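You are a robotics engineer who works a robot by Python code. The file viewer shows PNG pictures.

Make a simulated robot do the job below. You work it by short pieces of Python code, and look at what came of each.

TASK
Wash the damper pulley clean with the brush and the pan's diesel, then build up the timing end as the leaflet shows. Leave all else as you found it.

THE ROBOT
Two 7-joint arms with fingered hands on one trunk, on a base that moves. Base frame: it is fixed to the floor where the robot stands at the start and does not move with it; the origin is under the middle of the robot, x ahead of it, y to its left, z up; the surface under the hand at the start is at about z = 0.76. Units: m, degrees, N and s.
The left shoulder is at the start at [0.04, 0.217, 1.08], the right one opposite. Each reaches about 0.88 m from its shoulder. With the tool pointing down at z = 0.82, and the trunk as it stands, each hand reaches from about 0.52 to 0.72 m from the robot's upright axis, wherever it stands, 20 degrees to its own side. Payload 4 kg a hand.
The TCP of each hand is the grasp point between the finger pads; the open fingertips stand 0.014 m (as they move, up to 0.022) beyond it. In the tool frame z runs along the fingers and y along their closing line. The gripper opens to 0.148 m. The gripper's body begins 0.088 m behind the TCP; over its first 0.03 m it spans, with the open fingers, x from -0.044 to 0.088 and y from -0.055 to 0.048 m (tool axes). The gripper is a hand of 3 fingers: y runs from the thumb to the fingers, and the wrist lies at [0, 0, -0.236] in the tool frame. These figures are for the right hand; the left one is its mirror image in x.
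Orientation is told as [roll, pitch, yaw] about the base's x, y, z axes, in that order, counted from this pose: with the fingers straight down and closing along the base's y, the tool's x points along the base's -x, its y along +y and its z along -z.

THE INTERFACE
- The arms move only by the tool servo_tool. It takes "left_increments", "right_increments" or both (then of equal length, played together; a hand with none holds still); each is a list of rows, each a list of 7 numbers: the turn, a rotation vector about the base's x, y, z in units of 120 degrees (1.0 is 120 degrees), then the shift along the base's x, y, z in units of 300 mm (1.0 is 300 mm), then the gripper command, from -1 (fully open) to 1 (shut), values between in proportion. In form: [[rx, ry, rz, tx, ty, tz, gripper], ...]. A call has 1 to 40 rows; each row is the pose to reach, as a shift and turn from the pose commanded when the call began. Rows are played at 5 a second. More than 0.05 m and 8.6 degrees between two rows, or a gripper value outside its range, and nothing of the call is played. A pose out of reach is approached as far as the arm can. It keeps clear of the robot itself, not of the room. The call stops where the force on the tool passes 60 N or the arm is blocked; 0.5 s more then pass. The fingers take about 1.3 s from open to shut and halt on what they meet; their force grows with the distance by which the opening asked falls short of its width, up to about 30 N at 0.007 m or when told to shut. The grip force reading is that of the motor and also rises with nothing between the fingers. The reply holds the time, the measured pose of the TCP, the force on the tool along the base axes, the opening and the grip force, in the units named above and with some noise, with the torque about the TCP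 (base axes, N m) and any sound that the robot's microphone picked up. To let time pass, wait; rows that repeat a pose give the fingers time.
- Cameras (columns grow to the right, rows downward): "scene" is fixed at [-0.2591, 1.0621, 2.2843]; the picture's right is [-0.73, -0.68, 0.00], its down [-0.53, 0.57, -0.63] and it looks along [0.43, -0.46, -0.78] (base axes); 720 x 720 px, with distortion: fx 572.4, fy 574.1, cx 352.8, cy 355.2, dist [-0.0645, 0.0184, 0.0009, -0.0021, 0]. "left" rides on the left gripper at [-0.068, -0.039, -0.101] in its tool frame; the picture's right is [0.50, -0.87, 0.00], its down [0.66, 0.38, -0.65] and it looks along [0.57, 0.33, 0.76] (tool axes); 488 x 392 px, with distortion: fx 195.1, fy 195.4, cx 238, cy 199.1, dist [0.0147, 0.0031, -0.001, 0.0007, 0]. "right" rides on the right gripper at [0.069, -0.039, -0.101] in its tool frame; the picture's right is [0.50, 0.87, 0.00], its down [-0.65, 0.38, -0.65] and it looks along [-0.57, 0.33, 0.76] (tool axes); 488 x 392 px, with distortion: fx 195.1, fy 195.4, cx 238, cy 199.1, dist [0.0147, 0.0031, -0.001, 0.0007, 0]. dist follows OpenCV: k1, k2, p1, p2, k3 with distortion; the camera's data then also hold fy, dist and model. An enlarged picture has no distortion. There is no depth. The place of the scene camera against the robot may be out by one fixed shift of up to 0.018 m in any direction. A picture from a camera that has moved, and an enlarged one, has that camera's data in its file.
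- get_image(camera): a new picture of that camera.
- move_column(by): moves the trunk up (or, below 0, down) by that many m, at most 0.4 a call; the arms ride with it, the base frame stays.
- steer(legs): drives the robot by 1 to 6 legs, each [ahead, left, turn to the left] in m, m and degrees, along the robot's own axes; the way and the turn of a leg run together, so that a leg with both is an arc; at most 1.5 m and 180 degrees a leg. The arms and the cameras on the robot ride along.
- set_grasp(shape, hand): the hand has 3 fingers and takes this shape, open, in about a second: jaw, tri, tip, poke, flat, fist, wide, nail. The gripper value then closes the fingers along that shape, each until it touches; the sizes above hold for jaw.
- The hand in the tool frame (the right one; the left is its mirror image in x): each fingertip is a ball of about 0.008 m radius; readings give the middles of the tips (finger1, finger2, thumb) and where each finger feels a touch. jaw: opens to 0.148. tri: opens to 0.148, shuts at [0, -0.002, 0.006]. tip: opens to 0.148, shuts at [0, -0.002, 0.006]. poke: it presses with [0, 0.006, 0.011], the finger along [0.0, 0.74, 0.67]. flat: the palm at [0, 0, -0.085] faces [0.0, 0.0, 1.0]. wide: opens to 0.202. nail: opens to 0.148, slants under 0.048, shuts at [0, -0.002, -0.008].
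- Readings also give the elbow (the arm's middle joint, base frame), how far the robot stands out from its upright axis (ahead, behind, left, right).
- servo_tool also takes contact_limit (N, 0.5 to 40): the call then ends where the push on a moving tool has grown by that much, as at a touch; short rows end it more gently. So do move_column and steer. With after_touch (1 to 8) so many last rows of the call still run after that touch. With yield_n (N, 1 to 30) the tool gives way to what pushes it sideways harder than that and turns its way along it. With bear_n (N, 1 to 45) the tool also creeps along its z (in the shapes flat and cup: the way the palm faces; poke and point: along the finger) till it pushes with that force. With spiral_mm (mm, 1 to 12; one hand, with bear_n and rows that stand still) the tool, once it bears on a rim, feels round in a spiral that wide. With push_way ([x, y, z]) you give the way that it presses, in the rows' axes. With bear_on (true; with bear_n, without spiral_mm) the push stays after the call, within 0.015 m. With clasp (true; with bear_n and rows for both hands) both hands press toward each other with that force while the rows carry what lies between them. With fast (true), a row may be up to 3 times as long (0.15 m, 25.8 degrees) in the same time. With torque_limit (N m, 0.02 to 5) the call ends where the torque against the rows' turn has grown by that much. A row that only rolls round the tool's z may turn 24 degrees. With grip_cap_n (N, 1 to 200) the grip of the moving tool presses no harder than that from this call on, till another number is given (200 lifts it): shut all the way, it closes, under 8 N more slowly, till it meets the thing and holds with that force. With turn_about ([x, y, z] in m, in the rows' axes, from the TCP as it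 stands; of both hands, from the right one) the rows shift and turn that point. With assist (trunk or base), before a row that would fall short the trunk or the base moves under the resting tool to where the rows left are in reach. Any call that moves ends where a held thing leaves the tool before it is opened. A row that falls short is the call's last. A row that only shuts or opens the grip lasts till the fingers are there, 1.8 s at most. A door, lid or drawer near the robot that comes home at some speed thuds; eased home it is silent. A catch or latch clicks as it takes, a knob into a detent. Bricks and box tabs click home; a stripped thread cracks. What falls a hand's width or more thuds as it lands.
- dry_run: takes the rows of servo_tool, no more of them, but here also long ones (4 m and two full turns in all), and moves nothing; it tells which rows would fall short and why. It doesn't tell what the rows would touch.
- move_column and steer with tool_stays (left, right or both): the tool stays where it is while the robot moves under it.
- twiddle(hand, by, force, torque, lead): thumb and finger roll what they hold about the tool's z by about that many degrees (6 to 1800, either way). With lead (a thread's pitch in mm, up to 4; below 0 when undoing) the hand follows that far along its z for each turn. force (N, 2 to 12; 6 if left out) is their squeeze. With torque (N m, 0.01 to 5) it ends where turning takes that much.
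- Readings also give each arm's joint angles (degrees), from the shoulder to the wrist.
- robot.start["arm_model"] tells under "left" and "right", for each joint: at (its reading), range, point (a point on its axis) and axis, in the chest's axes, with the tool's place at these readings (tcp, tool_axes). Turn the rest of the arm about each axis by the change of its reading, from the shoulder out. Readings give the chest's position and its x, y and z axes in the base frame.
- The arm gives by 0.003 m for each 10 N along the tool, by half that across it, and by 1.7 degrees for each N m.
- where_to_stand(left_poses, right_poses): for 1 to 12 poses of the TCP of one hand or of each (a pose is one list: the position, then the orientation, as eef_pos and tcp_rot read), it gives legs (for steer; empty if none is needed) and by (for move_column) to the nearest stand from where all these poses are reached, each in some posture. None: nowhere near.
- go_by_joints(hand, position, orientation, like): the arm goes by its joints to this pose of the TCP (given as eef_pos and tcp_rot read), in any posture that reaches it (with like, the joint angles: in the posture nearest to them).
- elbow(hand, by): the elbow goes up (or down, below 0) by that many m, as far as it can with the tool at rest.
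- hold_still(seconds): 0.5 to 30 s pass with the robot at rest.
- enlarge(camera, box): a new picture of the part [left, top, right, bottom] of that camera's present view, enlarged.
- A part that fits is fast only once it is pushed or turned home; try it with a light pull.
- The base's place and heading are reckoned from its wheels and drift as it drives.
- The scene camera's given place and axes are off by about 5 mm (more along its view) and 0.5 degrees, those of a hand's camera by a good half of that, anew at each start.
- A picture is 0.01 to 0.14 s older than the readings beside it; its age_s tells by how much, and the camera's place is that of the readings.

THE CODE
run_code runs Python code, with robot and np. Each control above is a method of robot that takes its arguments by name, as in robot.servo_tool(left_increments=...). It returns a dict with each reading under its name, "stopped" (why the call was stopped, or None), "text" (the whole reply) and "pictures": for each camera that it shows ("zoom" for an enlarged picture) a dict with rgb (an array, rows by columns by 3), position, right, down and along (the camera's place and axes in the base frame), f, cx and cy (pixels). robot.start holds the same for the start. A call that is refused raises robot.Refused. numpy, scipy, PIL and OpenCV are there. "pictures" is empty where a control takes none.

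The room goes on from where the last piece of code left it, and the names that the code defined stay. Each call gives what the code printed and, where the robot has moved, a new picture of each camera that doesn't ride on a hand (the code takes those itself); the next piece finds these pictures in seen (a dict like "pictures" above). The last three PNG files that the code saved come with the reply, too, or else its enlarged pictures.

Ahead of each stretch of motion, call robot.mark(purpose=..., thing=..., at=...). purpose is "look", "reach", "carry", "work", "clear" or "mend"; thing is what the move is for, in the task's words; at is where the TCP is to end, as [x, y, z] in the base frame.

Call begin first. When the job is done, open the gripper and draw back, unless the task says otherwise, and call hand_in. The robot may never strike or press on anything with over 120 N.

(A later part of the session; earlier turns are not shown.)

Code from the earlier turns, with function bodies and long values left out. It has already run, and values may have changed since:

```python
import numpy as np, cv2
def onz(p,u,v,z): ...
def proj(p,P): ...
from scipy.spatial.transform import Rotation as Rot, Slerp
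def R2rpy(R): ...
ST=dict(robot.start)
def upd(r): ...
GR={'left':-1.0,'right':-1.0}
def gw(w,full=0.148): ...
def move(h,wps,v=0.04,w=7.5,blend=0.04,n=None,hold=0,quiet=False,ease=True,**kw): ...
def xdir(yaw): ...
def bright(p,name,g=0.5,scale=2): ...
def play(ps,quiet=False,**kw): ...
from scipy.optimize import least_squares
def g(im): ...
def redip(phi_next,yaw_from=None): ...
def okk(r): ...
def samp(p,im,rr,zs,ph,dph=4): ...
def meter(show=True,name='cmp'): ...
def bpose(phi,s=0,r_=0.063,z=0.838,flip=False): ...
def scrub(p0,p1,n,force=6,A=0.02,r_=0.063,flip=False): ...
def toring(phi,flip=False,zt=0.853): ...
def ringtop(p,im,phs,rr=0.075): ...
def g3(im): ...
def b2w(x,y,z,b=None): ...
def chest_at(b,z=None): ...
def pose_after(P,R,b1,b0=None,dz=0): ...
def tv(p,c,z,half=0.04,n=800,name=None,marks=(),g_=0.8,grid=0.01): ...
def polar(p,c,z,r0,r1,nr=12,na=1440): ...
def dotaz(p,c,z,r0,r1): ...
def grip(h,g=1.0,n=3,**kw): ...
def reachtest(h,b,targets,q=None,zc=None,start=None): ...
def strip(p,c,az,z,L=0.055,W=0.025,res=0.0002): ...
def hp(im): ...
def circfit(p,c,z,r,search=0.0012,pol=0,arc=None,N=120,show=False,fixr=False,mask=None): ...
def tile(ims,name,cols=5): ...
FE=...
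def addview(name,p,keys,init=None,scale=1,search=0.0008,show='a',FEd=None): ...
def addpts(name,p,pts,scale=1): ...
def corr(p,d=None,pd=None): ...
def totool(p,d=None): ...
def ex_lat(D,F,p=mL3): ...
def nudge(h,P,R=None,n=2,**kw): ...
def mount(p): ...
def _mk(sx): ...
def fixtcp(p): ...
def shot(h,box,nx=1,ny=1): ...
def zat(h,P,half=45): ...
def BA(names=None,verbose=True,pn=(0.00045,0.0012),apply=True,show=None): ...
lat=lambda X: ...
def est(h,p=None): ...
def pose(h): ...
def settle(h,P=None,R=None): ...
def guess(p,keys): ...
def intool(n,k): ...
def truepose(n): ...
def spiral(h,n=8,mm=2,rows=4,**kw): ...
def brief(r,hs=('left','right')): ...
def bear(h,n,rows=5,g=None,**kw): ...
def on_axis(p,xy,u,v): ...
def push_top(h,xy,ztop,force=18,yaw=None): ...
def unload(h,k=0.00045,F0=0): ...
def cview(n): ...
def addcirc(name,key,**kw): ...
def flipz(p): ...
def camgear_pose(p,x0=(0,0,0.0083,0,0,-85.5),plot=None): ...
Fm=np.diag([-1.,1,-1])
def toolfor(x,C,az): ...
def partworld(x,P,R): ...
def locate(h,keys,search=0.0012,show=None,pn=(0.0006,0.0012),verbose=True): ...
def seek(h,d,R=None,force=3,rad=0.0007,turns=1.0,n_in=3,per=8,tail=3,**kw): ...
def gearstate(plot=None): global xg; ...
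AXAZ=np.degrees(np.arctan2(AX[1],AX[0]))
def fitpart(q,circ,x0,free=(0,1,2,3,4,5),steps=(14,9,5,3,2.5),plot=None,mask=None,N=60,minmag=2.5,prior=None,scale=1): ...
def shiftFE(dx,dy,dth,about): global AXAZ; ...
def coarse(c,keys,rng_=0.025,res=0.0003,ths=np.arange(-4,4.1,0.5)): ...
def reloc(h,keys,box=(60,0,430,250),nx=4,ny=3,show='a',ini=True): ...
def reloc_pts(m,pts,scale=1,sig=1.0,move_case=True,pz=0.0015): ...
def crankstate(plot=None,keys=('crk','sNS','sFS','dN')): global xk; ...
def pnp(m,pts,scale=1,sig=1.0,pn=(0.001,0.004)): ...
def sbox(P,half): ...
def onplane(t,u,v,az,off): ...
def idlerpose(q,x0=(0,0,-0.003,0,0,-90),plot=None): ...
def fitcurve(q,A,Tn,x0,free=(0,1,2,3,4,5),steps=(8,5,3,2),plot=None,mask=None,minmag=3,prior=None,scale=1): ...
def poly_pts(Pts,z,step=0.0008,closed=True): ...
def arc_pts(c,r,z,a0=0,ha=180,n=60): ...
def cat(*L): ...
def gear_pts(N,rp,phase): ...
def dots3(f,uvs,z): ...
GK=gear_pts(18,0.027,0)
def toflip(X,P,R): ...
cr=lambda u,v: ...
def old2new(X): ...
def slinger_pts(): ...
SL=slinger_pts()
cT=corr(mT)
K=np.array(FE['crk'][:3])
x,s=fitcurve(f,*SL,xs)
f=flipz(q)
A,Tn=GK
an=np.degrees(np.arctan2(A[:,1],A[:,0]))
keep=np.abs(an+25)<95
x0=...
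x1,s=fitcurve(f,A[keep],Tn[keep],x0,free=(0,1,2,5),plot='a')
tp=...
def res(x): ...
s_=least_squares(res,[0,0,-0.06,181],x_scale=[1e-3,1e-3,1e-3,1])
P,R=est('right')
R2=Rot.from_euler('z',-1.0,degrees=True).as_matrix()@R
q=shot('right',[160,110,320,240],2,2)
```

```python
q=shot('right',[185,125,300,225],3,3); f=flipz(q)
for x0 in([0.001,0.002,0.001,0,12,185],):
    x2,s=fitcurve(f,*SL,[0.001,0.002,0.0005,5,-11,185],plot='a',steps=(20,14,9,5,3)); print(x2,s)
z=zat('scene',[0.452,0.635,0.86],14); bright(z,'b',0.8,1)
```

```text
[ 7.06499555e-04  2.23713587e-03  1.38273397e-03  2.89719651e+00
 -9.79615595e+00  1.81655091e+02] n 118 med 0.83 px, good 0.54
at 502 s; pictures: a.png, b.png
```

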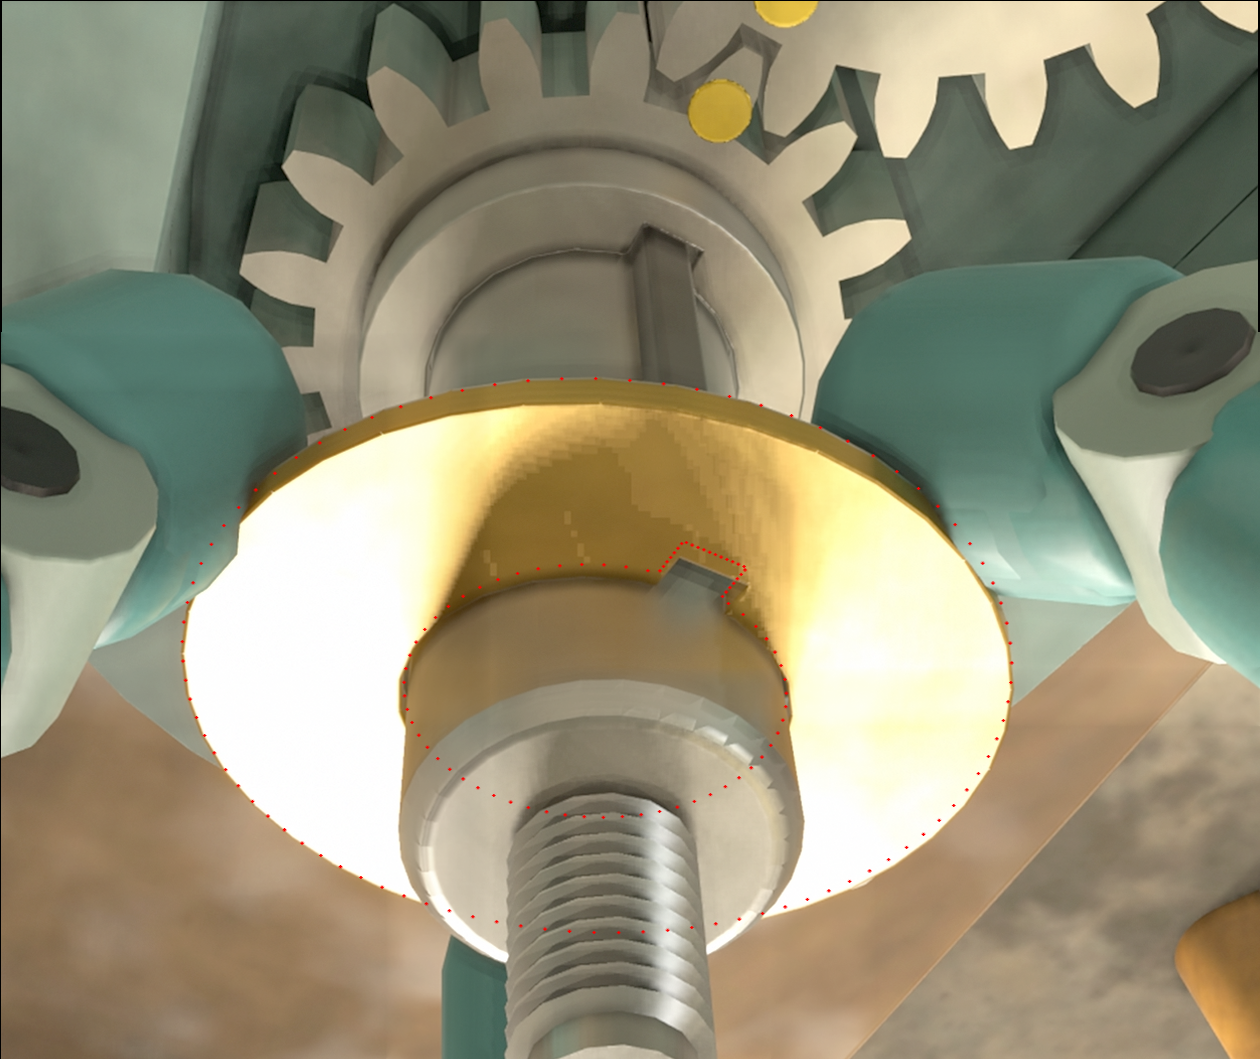

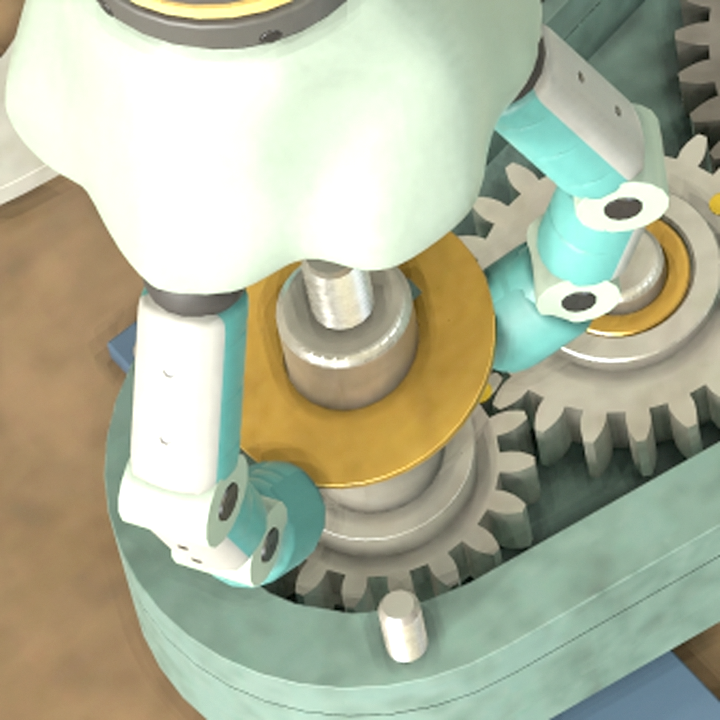

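```python
robot.mark(purpose='mend',thing='brass slinger',at=[0.478,0.621,0.864])
r=grip('right',gw(0.064),3)
q=shot('right',[170,105,310,235],3,3); bright(q,'a',0.8,1); print(q['tcp'][0])
z=zat('scene',[0.452,0.635,0.85],14); bright(z,'b',0.8,1)
```

```text
t=505.3 stop=None
 right P=[0.4782, 0.623, 0.8628] rot=[0.5, 0.8, 81.4] F=[0.3, 0.3, 0.0] T=[0.02, 0.02, 0.03] w=0.0641 gf=0.0
 | right_mean force: [0.15, 0.2, -0.7]
 | stops so far: 1
 tips [[0.0335, 0.0198, 0.0065], [-0.035, 0.02, 0.0061], [0.0002, -0.0389, 0.0056]]
[0.47707402 0.62081246 0.86334828]
at 505 s; pictures: scene, a.png, b.png
```

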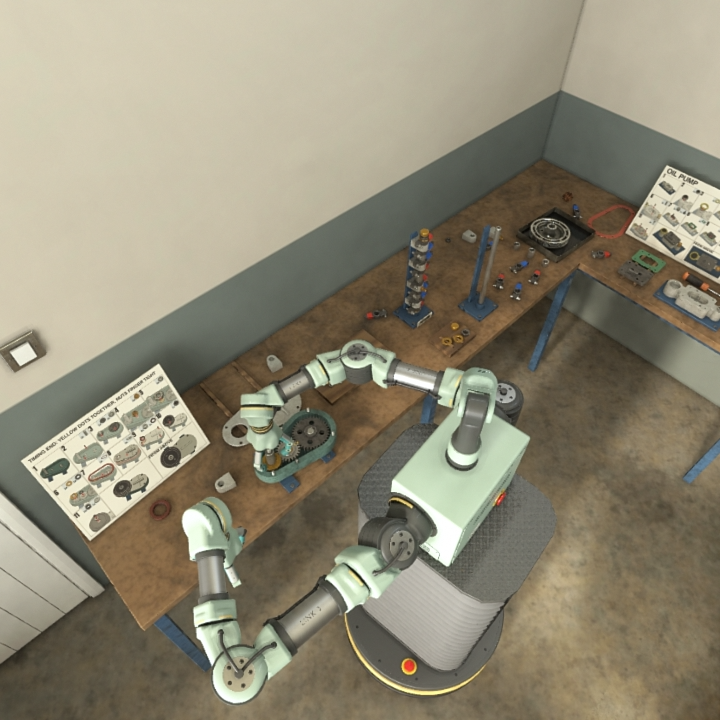

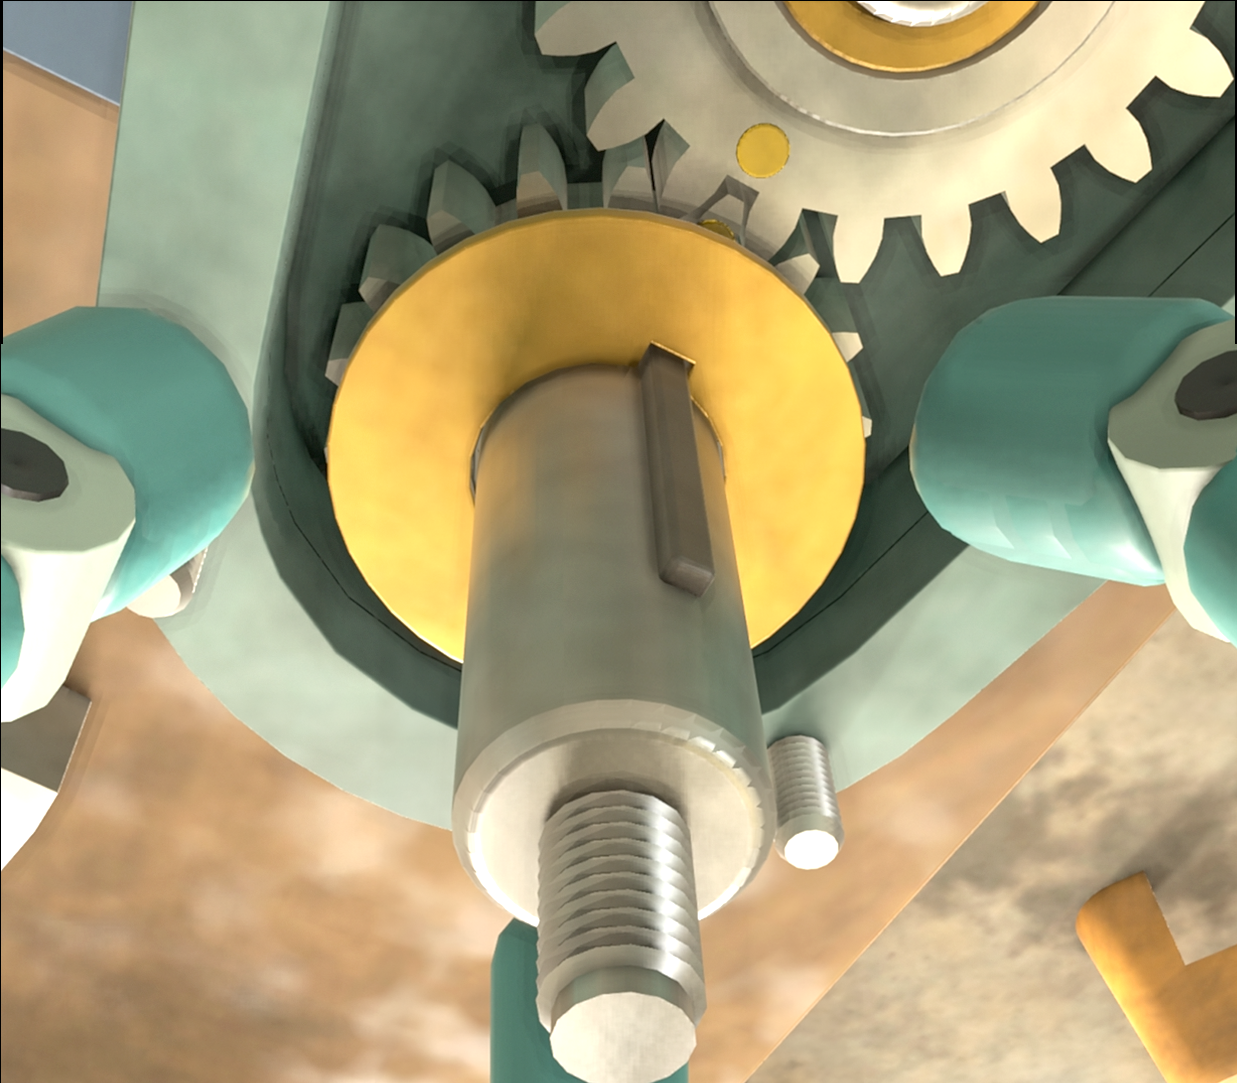

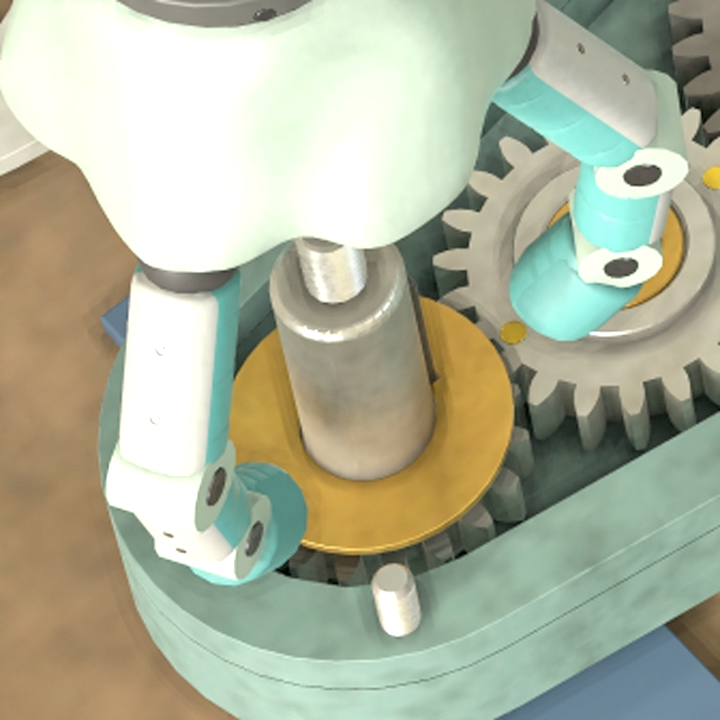

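```python
c=corr(q); A,Tn=arc_pts([0,0],0.0279,0,20,115,120)
print(fitcurve(c,A,Tn,[K[0],K[1],0.827,0,0,AXAZ-180],free=(0,1,2,3,4),steps=(14,9,5,3),plot='a'))
print(circfit(c,K,0.901,0.005,0.002))
print(FE['thr'],onz(cT,1395,660,0.782))
```

```text
(array([  0.47566485,   0.62202541,   0.82528396,   0.68005626,
         0.61913701, -96.55814359]), 'n 76 med 0.26 px, good 0.95')
(array([0.47506885, 0.62104077, 0.901     ]), np.float64(0.004900387443663174), 0.74)
[np.float64(0.5818299689748677), np.float64(0.09777147544636669), np.float64(0.7820000000000017), 0.015] [0.5893214  0.10388636 0.782     ]
at 505 s; pictures: a.png
```

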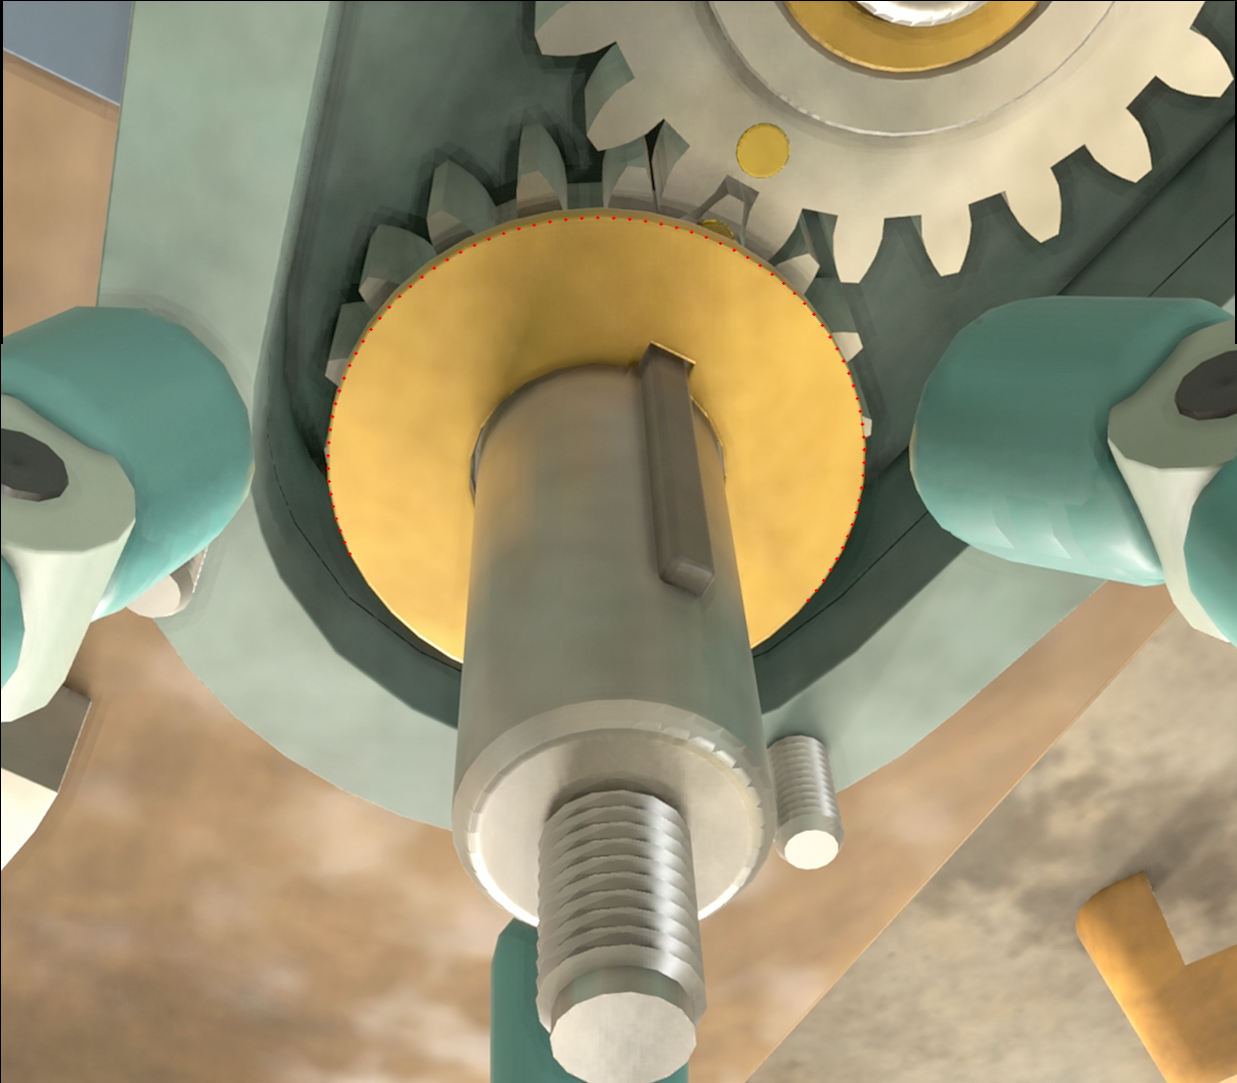

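```python
ml=shot('left',[60,60,430,330],3,3); bright(ml,'a',0.8,1); print(ST['left_fingertips'])
z=zat('scene',[0.29,0.95,0.99],28); bright(z,'b',0.8,1)
```

```text
[[-0.0267, 0.0156, -0.0072], [0.0259, 0.0155, -0.008], [0.0003, -0.0306, -0.0076]]
at 505 s; pictures: a.png, b.png
```

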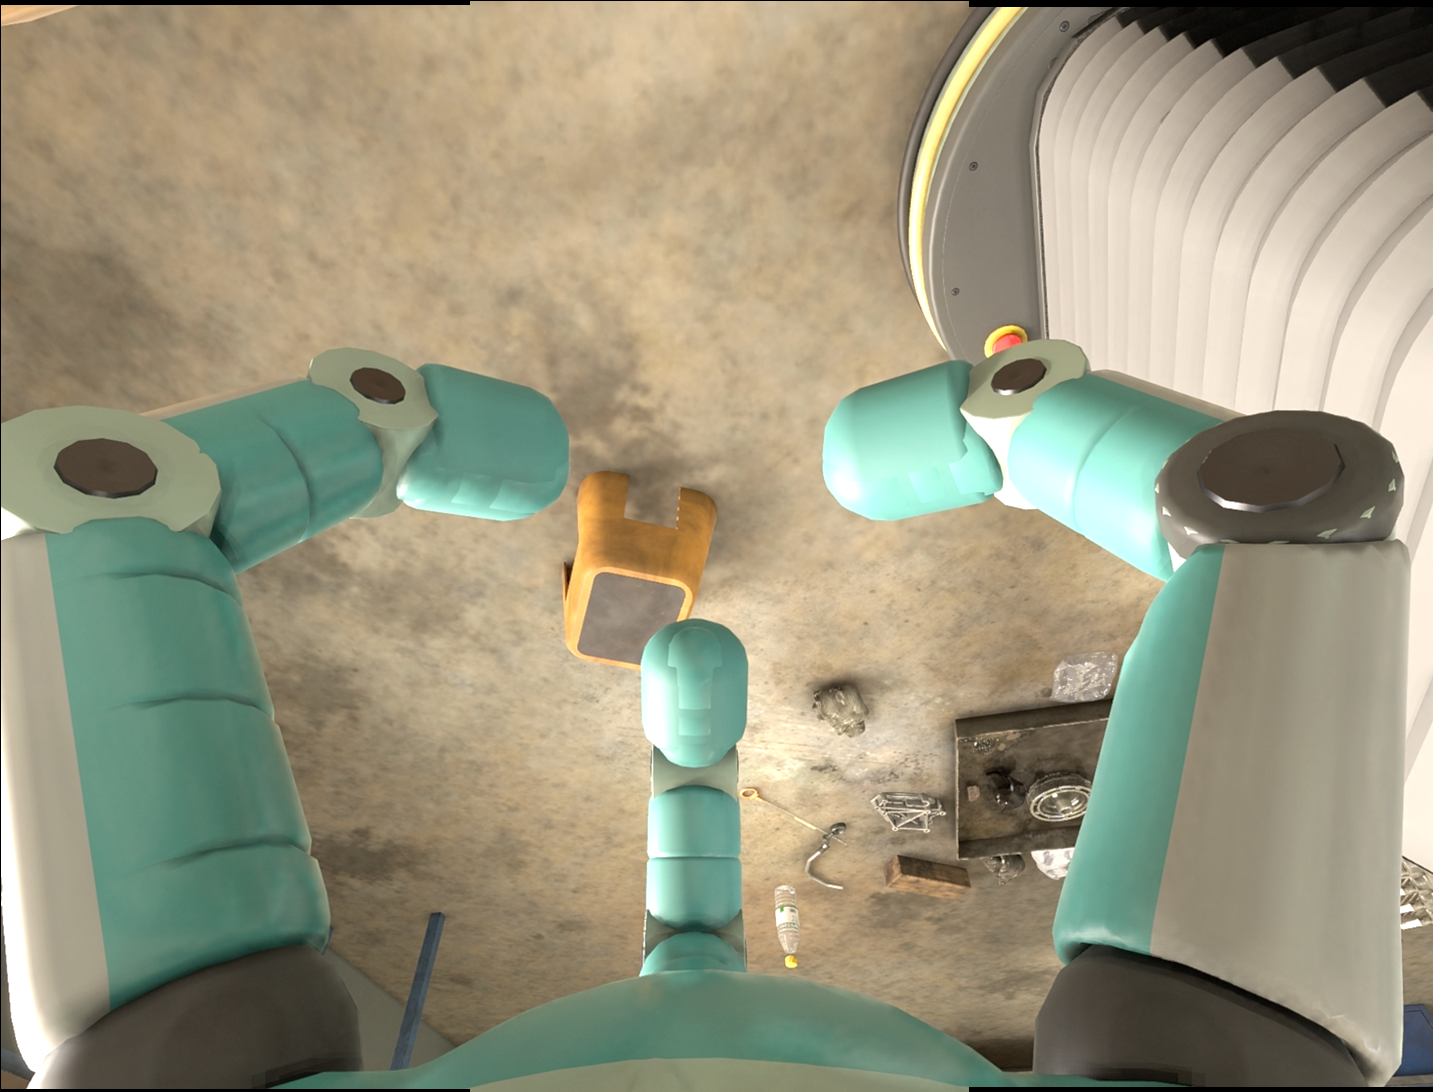

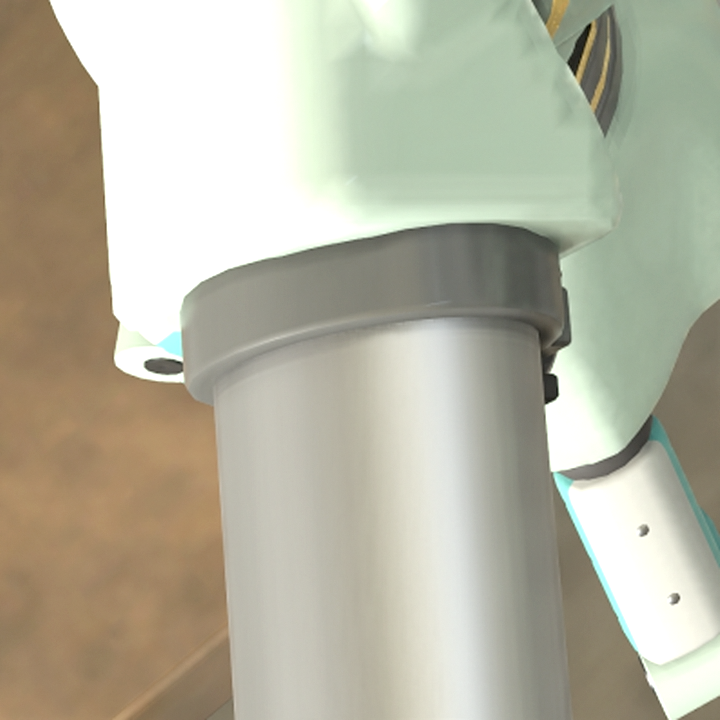

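```python
P,R=est('right'); settle('right',P,R); TH=np.array([0.587,0.100,0.782])
robot.mark(purpose='clear',thing='brass slinger',at=[P[0],P[1],0.925])
r=move('right',[([P[0],P[1],0.928],None,gw(0.09))],v=0.03,quiet=True)
robot.mark(purpose='reach',thing='thrust washer',at=[TH[0],TH[1],0.777])
r=upd(robot.set_grasp(shape='nail',hand='right')); GR['right']=-1.0
r=move('right',[([0.56,0.25,0.90],[0,0,105],gw(0.046)),([TH[0],TH[1],0.81],[0,0,108],gw(0.045))],v=0.045,blend=0.05)
q=shot('right',[180,100,300,200],2,2); c=corr(q); bright(q,'a',0.8,1)
for z_ in(0.781,0.783): print(circfit(c,TH,z_,0.0165,0.004,arc=(138,80)),circfit(c,TH,z_,0.009,0.004,arc=(-42,80)))
tv(c,TH,0.782,0.03,600,'b')
```

```text
t=510.9 stop=None
 right P=[0.5875, 0.095, 0.8107] rot=[0.3, 0.0, 108.0] F=[0.0, -0.1, 0.2] T=[0.0, -0.01, 0.0] w=0.0427 gf=0.0
 | stops so far: 1
(array([0.58761225, 0.09724318, 0.781     ]), np.float64(0.016763816166123994), 1.0) (array([0.58774391, 0.09684103, 0.781     ]), np.float64(0.009142549292067922), 0.98)
(array([0.58853206, 0.09638039, 0.783     ]), np.float64(0.016520941590032336), 1.0) (array([0.58864987, 0.09599012, 0.783     ]), np.float64(0.009009092988774978), 0.98)
at 511 s; pictures: scene, a.png, b.png
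```

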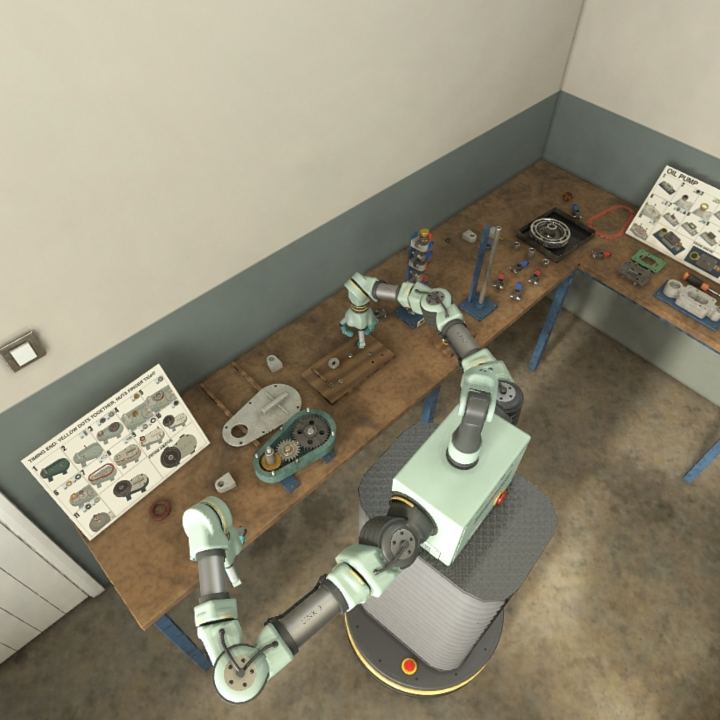

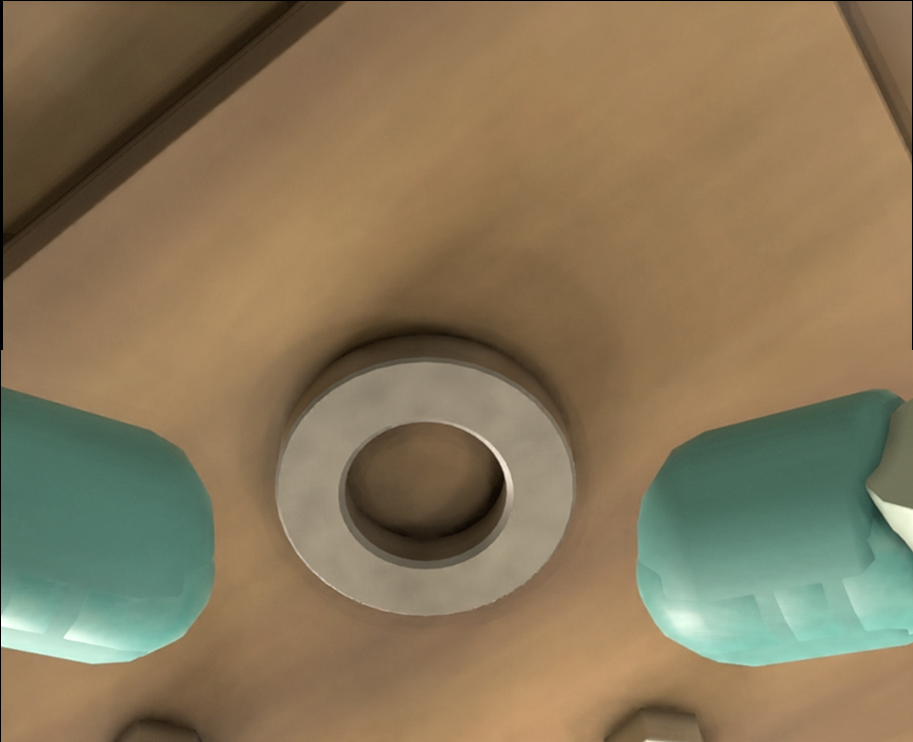

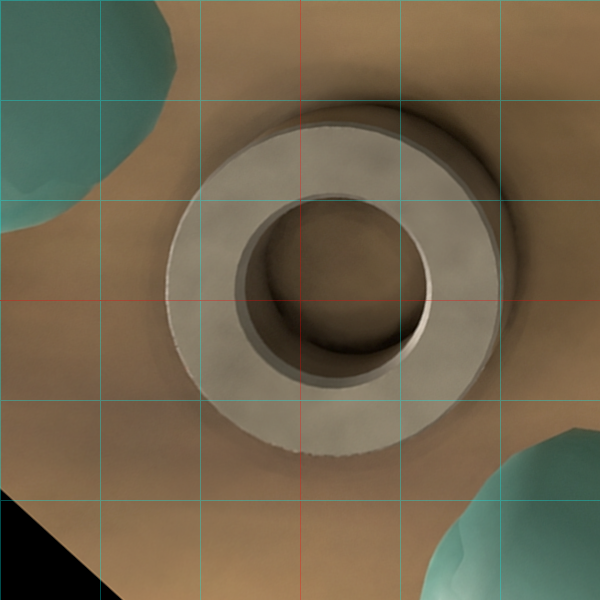

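```python
TH=np.array([0.5883,0.0966,0.7825]); settle('right',*q['tcp'])
r=move('right',[([TH[0],TH[1],0.795],[0,0,108],None),([TH[0],TH[1],0.779],[0,0,108],None)],v=0.014,blend=0.004,quiet=True)
r=bear('right',3,3)
r=bear('right',3,4,g=1.0,grip_cap_n=6); print(r['right_fingertips'])
q=shot('right',[180,130,300,230],2,2); bright(q,'a',0.8,1)
```

```text
t=513.0 stop=None
 right P=[0.5889, 0.0984, 0.7791] rot=[0.2, 0.0, 107.8] F=[0.4, -0.8, -0.5] T=[0.01, -0.02, 0.0] w=0.0427 gf=0.1
 | right_mean force: [-0.1, -0.19, -0.07]
 | stops so far: 1
t=515.0 stop=None
 right P=[0.5887, 0.0983, 0.7789] rot=[0.1, 0.0, 107.8] F=[-1.1, -0.1, 2.7] T=[-0.03, 0.01, 0.01] w=0.0289 gf=5.1
 | right_mean force: [-0.39, -0.53, 2.86]
 | right_touch: [[0.0144, 0.0086, -0.0045], [-0.0145, 0.009, -0.0044], [-0.0003, -0.0165, -0.0041]]
 | stops so far: 1
[[0.0191, 0.0101, -0.0083], [-0.0199, 0.0115, -0.0084], [0.0005, -0.0222, -0.0086]]
at 515 s; pictures: scene, a.png
```

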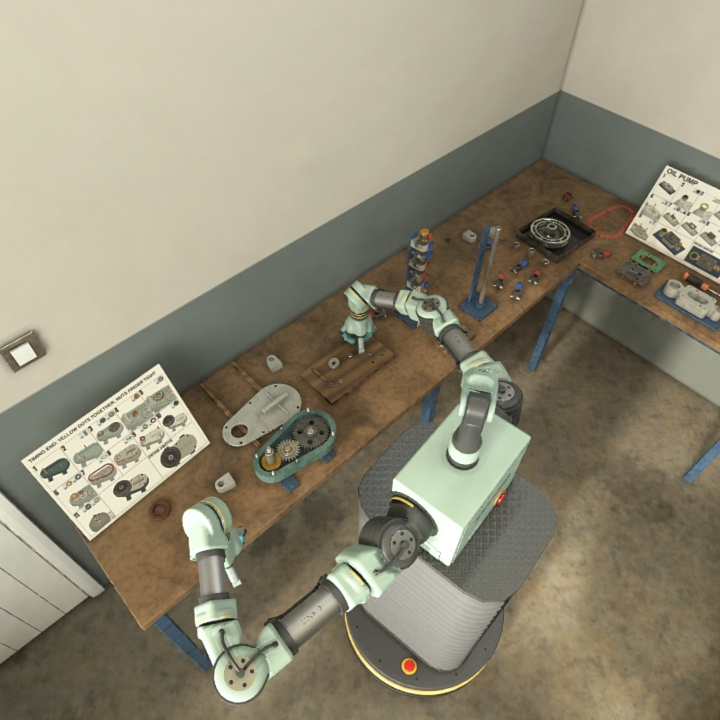

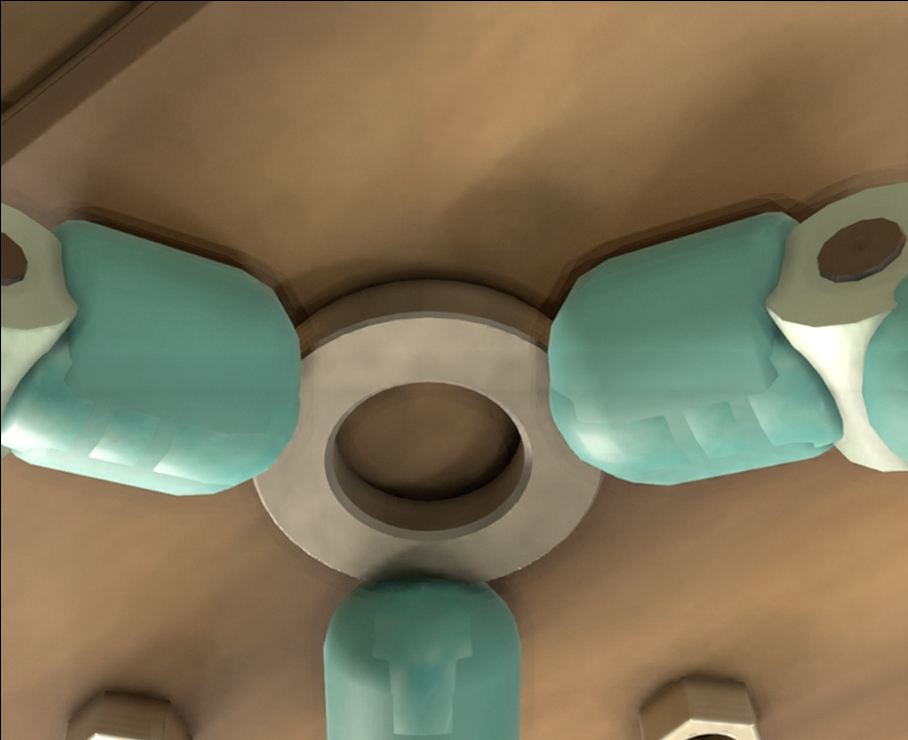

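```python
r=bear('right',5,6,g=gw(0.04)); print(r['right_fingertips'])
r=bear('right',3.5,4,g=1.0,grip_cap_n=6); print(r['right_fingertips'])
q=shot('right',[180,130,300,230],2,2); bright(q,'a',0.8,1); print(q['tcp'][0])
```

```text
t=517.3 stop=None
 right P=[0.5882, 0.097, 0.7748] rot=[0.0, 0.1, 107.7] F=[0.0, -1.1, 5.6] T=[0.01, 0.01, 0.03] w=0.0402 gf=0.0
 | right_mean force: [-0.93, -0.19, 3.12]
 | right_touch: [[0.0205, 0.0124, -0.0016], [-0.0214, 0.0104, -0.0007], [-0.0004, -0.0279, -0.0016]]
 | stops so far: 1
[[0.0238, 0.0142, -0.0089], [-0.0241, 0.0138, -0.0085], [0.001, -0.0279, -0.0084]]
t=518.5 stop=None
 right P=[0.5882, 0.0963, 0.7748] rot=[0.1, 0.0, 107.8] F=[-0.5, -0.8, 1.0] T=[0.03, 0.03, 0.0] w=0.0314 gf=6.4
 | right_mean force: [-0.38, -0.08, 3.57]
 | right_touch: [[0.014, 0.0096, -0.0066], [-0.0151, 0.0087, -0.0086], [0.0002, -0.0177, -0.0065]]
 | stops so far: 1
[[0.0185, 0.0115, -0.0086], [-0.0202, 0.0113, -0.009], [0.0003, -0.0229, -0.0089]]
[0.58800996 0.09630684 0.77519516]
at 519 s; pictures: scene, a.png
```

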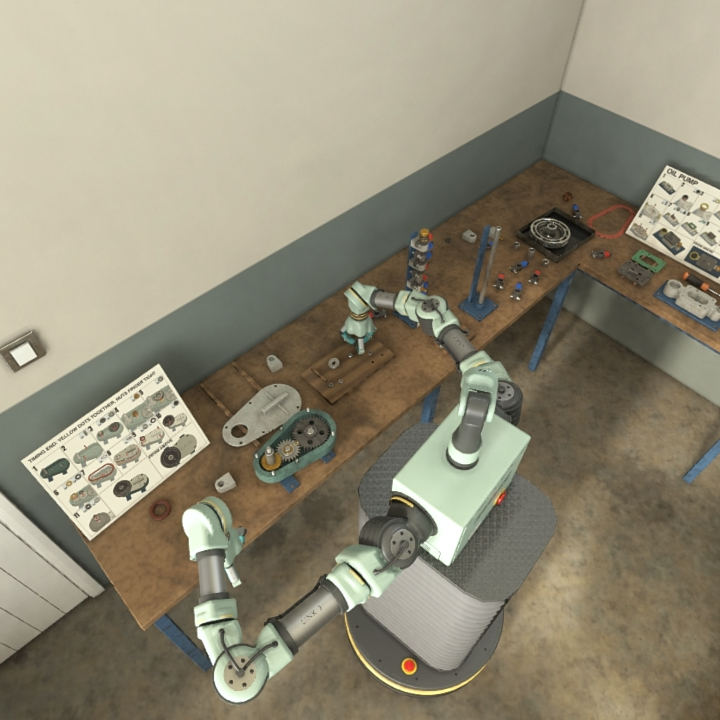

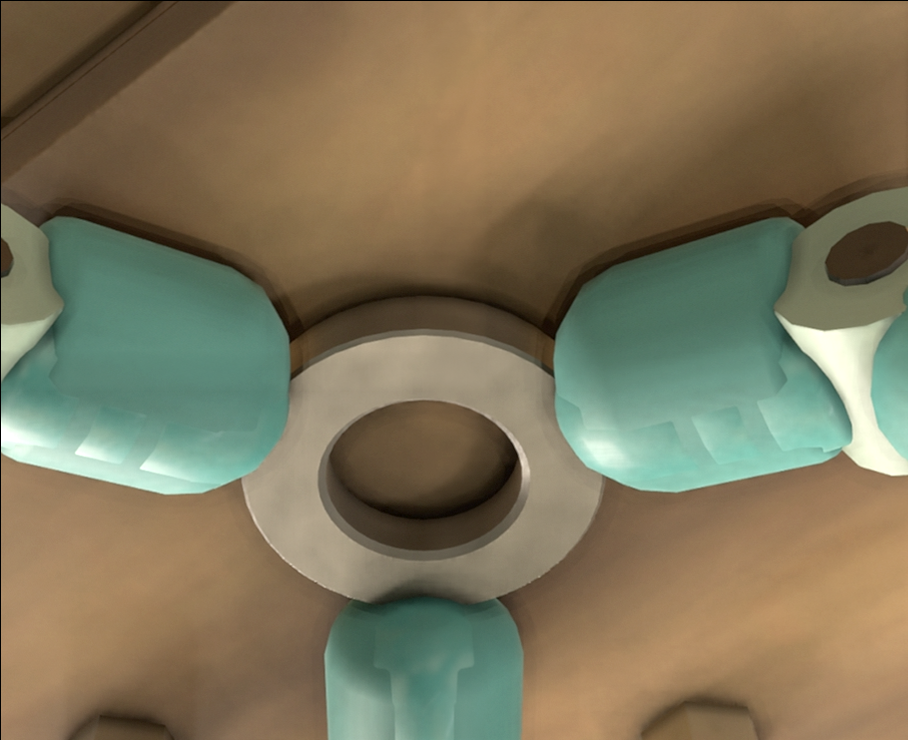

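```python
I=np.array(FE['idl'][:3]); P=unload('right'); P,R=pose('right')
robot.mark(purpose='carry',thing='thrust washer',at=[I[0],I[1],0.82])
r=move('right',[(P+[0,0,0.022],None,None)],v=0.008)
TW=cat(arc_pts([0,0],0.0166,0,30,100),arc_pts([0,0],0.0091,0,-150,80),arc_pts([0,0],0.0097,0,30,80))
q=shot('right',[190,140,290,220],2,2); f=flipz(q); xw,s=fitcurve(f,*TW,[0,0,0.007,0,0,0],free=(0,1,2,3,4),steps=(16,10,6,3),plot='a'); print(xw,s)
```

```text
t=519.9 stop=None
 right P=[0.5877, 0.0964, 0.7948] rot=[0.2, 0.0, 107.8] F=[-0.2, 0.1, -0.4] T=[-0.01, -0.02, 0.01] w=0.0289 gf=6.2
 | right_touch: [[0.0138, 0.0091, -0.0022], [-0.0137, 0.0088, -0.0008], [-0.0002, -0.0179, -0.0023]]
 | stops so far: 1
[ 7.64120223e-04  1.98026406e-04  3.88867544e-03  7.15423391e+00
 -1.83305038e+00  0.00000000e+00] n 20 med 1.62 px, good 0.40
at 520 s; pictures: scene, a.png
```

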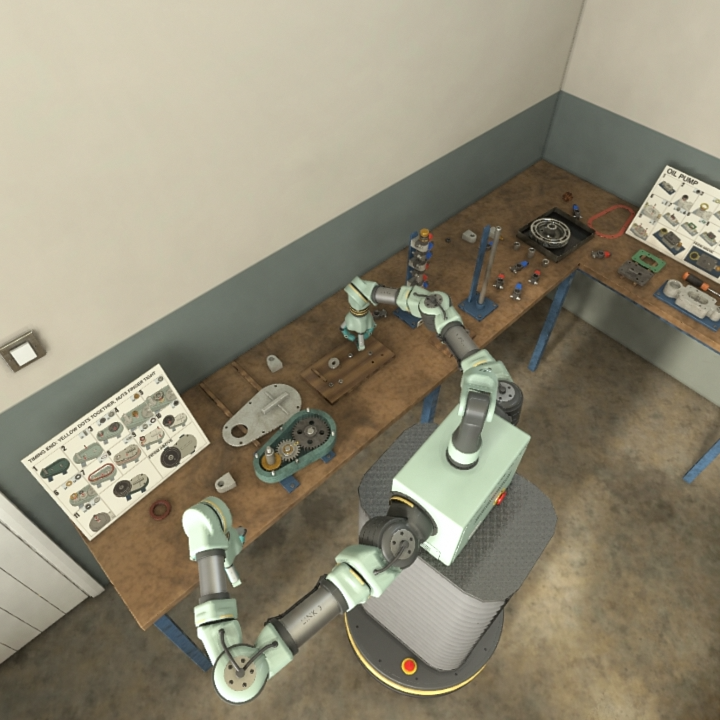

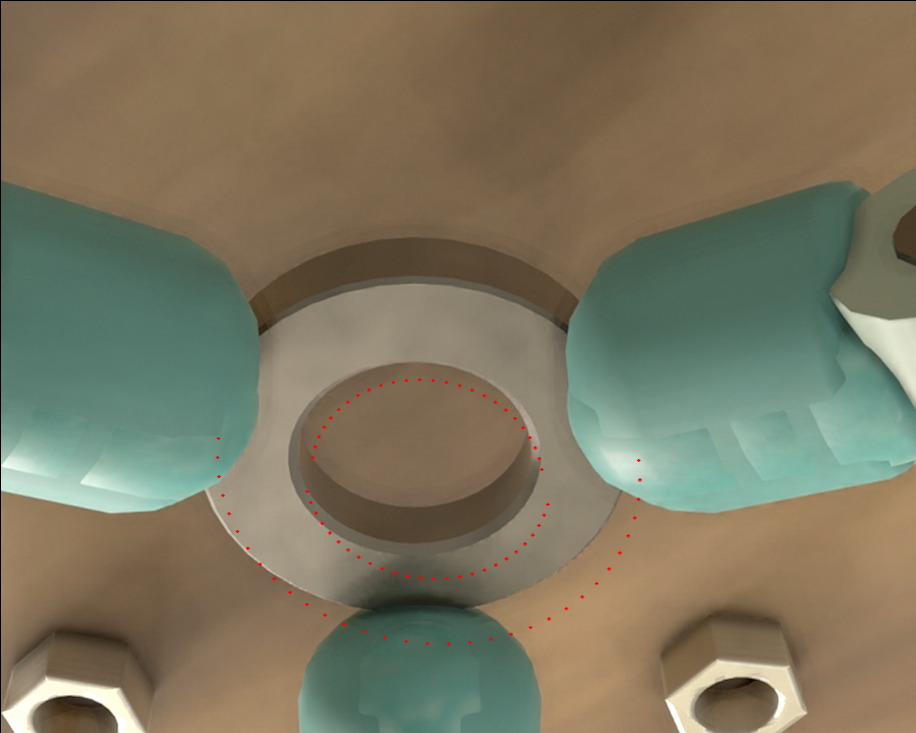

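```python
TW=cat(arc_pts([0,0],0.0164,0,30,100),arc_pts([0,0],0.0164,0,-150,35),arc_pts([0,0],0.0097,0,30,110),arc_pts([0,0],0.0091,-0.0006,-150,70))
for z0 in(0.001,0.003):
    xw,s=fitcurve(f,*TW,[0,0,z0,0,0,0],free=(0,1,2,3,4),steps=(16,10,6,3),plot='a',minmag=2); print(xw,s)
print(ST['right_fingertips'])
```

```text
[-1.06139257e-03 -1.91529723e-03  5.01646689e-03 -1.49069967e+00
  5.31659756e-01  0.00000000e+00] n 93 med 0.26 px, good 0.97
[-1.08257530e-03 -1.91991955e-03  5.04583638e-03 -1.52566234e+00
  5.56331967e-01  0.00000000e+00] n 93 med 0.26 px, good 0.96
[[0.0186, 0.01, -0.0084], [-0.0196, 0.0093, -0.0091], [0.0003, -0.0229, -0.0089]]
at 520 s; pictures: a.png
```

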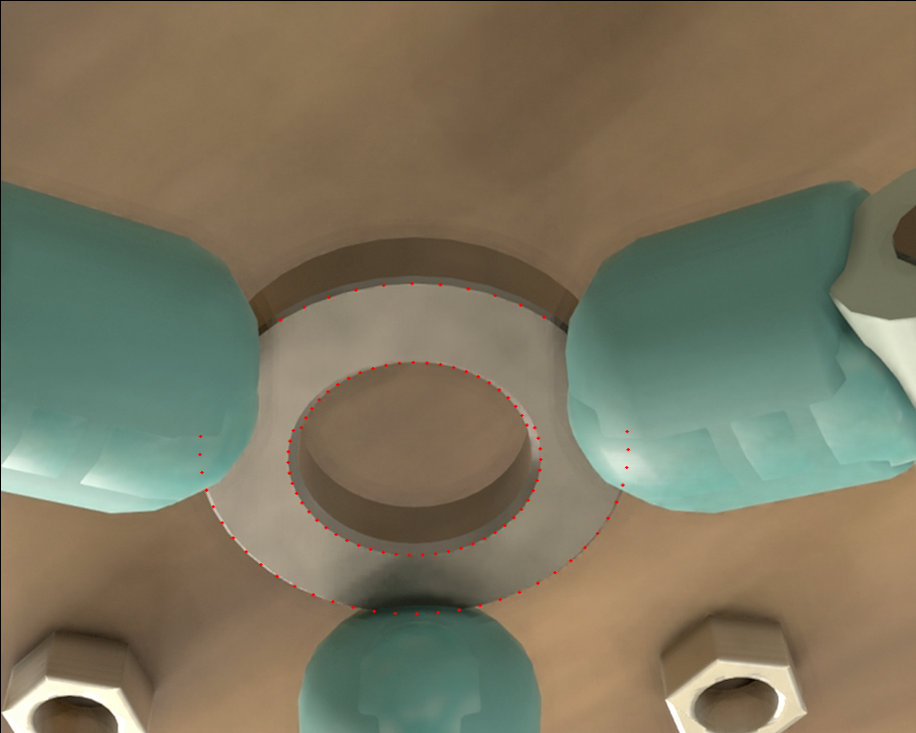

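```python
P,R=pose('right'); Pg,Rg=toolfor(xw,[I[0],I[1],0.862],108); print(Pg,R2rpy(Rg))
r=move('right',[(P+[-0.005,0.02,0.05],None,None),([0.51,0.38,0.875],None,None),(Pg+[0,-0.01,0.012],Rg,None),(Pg,Rg,None)],v=0.04,blend=0.03)
Pt,Rt=locate('right',['sFS','sNS','crk','sFB','sNB'],show='b'); print(Pt,Pg)
q=shot('right',[170,110,310,222],2,2); f=flipz(q); xw,s=fitcurve(f,*TW,xw,free=(0,1,2,3,4),plot='a',minmag=2); print(xw,s)
```

```text
[0.46678828 0.56260408 0.85701782] [  1.52573423  -0.55613474 107.98518737]
t=523.7 stop=None
 right P=[0.4683, 0.5639, 0.8577] rot=[1.1, -0.6, 108.2] F=[0.2, -0.3, -0.4] T=[-0.02, 0.02, 0.02] w=0.0285 gf=6.1
 | right_touch: [[0.0142, 0.0085, -0.0014], [-0.0135, 0.008, -0.0011], [0.0009, -0.0184, -0.0013]]
 | stops so far: 1
   sFS [-0.5  0.1] r 0.0041 0.27
   sNS [0.7 1.5] r 0.0030 1.0
   crk [-0.1  2. ] r 0.0050 1.0
sFB out of view
   sNB [-0.1 -0.1] r 0.0033 0.35
[0.46687157 0.56273583 0.85749173] [0.46678828 0.56260408 0.85701782]
[-1.32093146e-03 -2.63927324e-03  4.84735658e-03 -1.33554567e+00
 -4.14540797e-01  0.00000000e+00] n 92 med 0.23 px, good 0.99
at 524 s; pictures: scene, b.png, a.png
```

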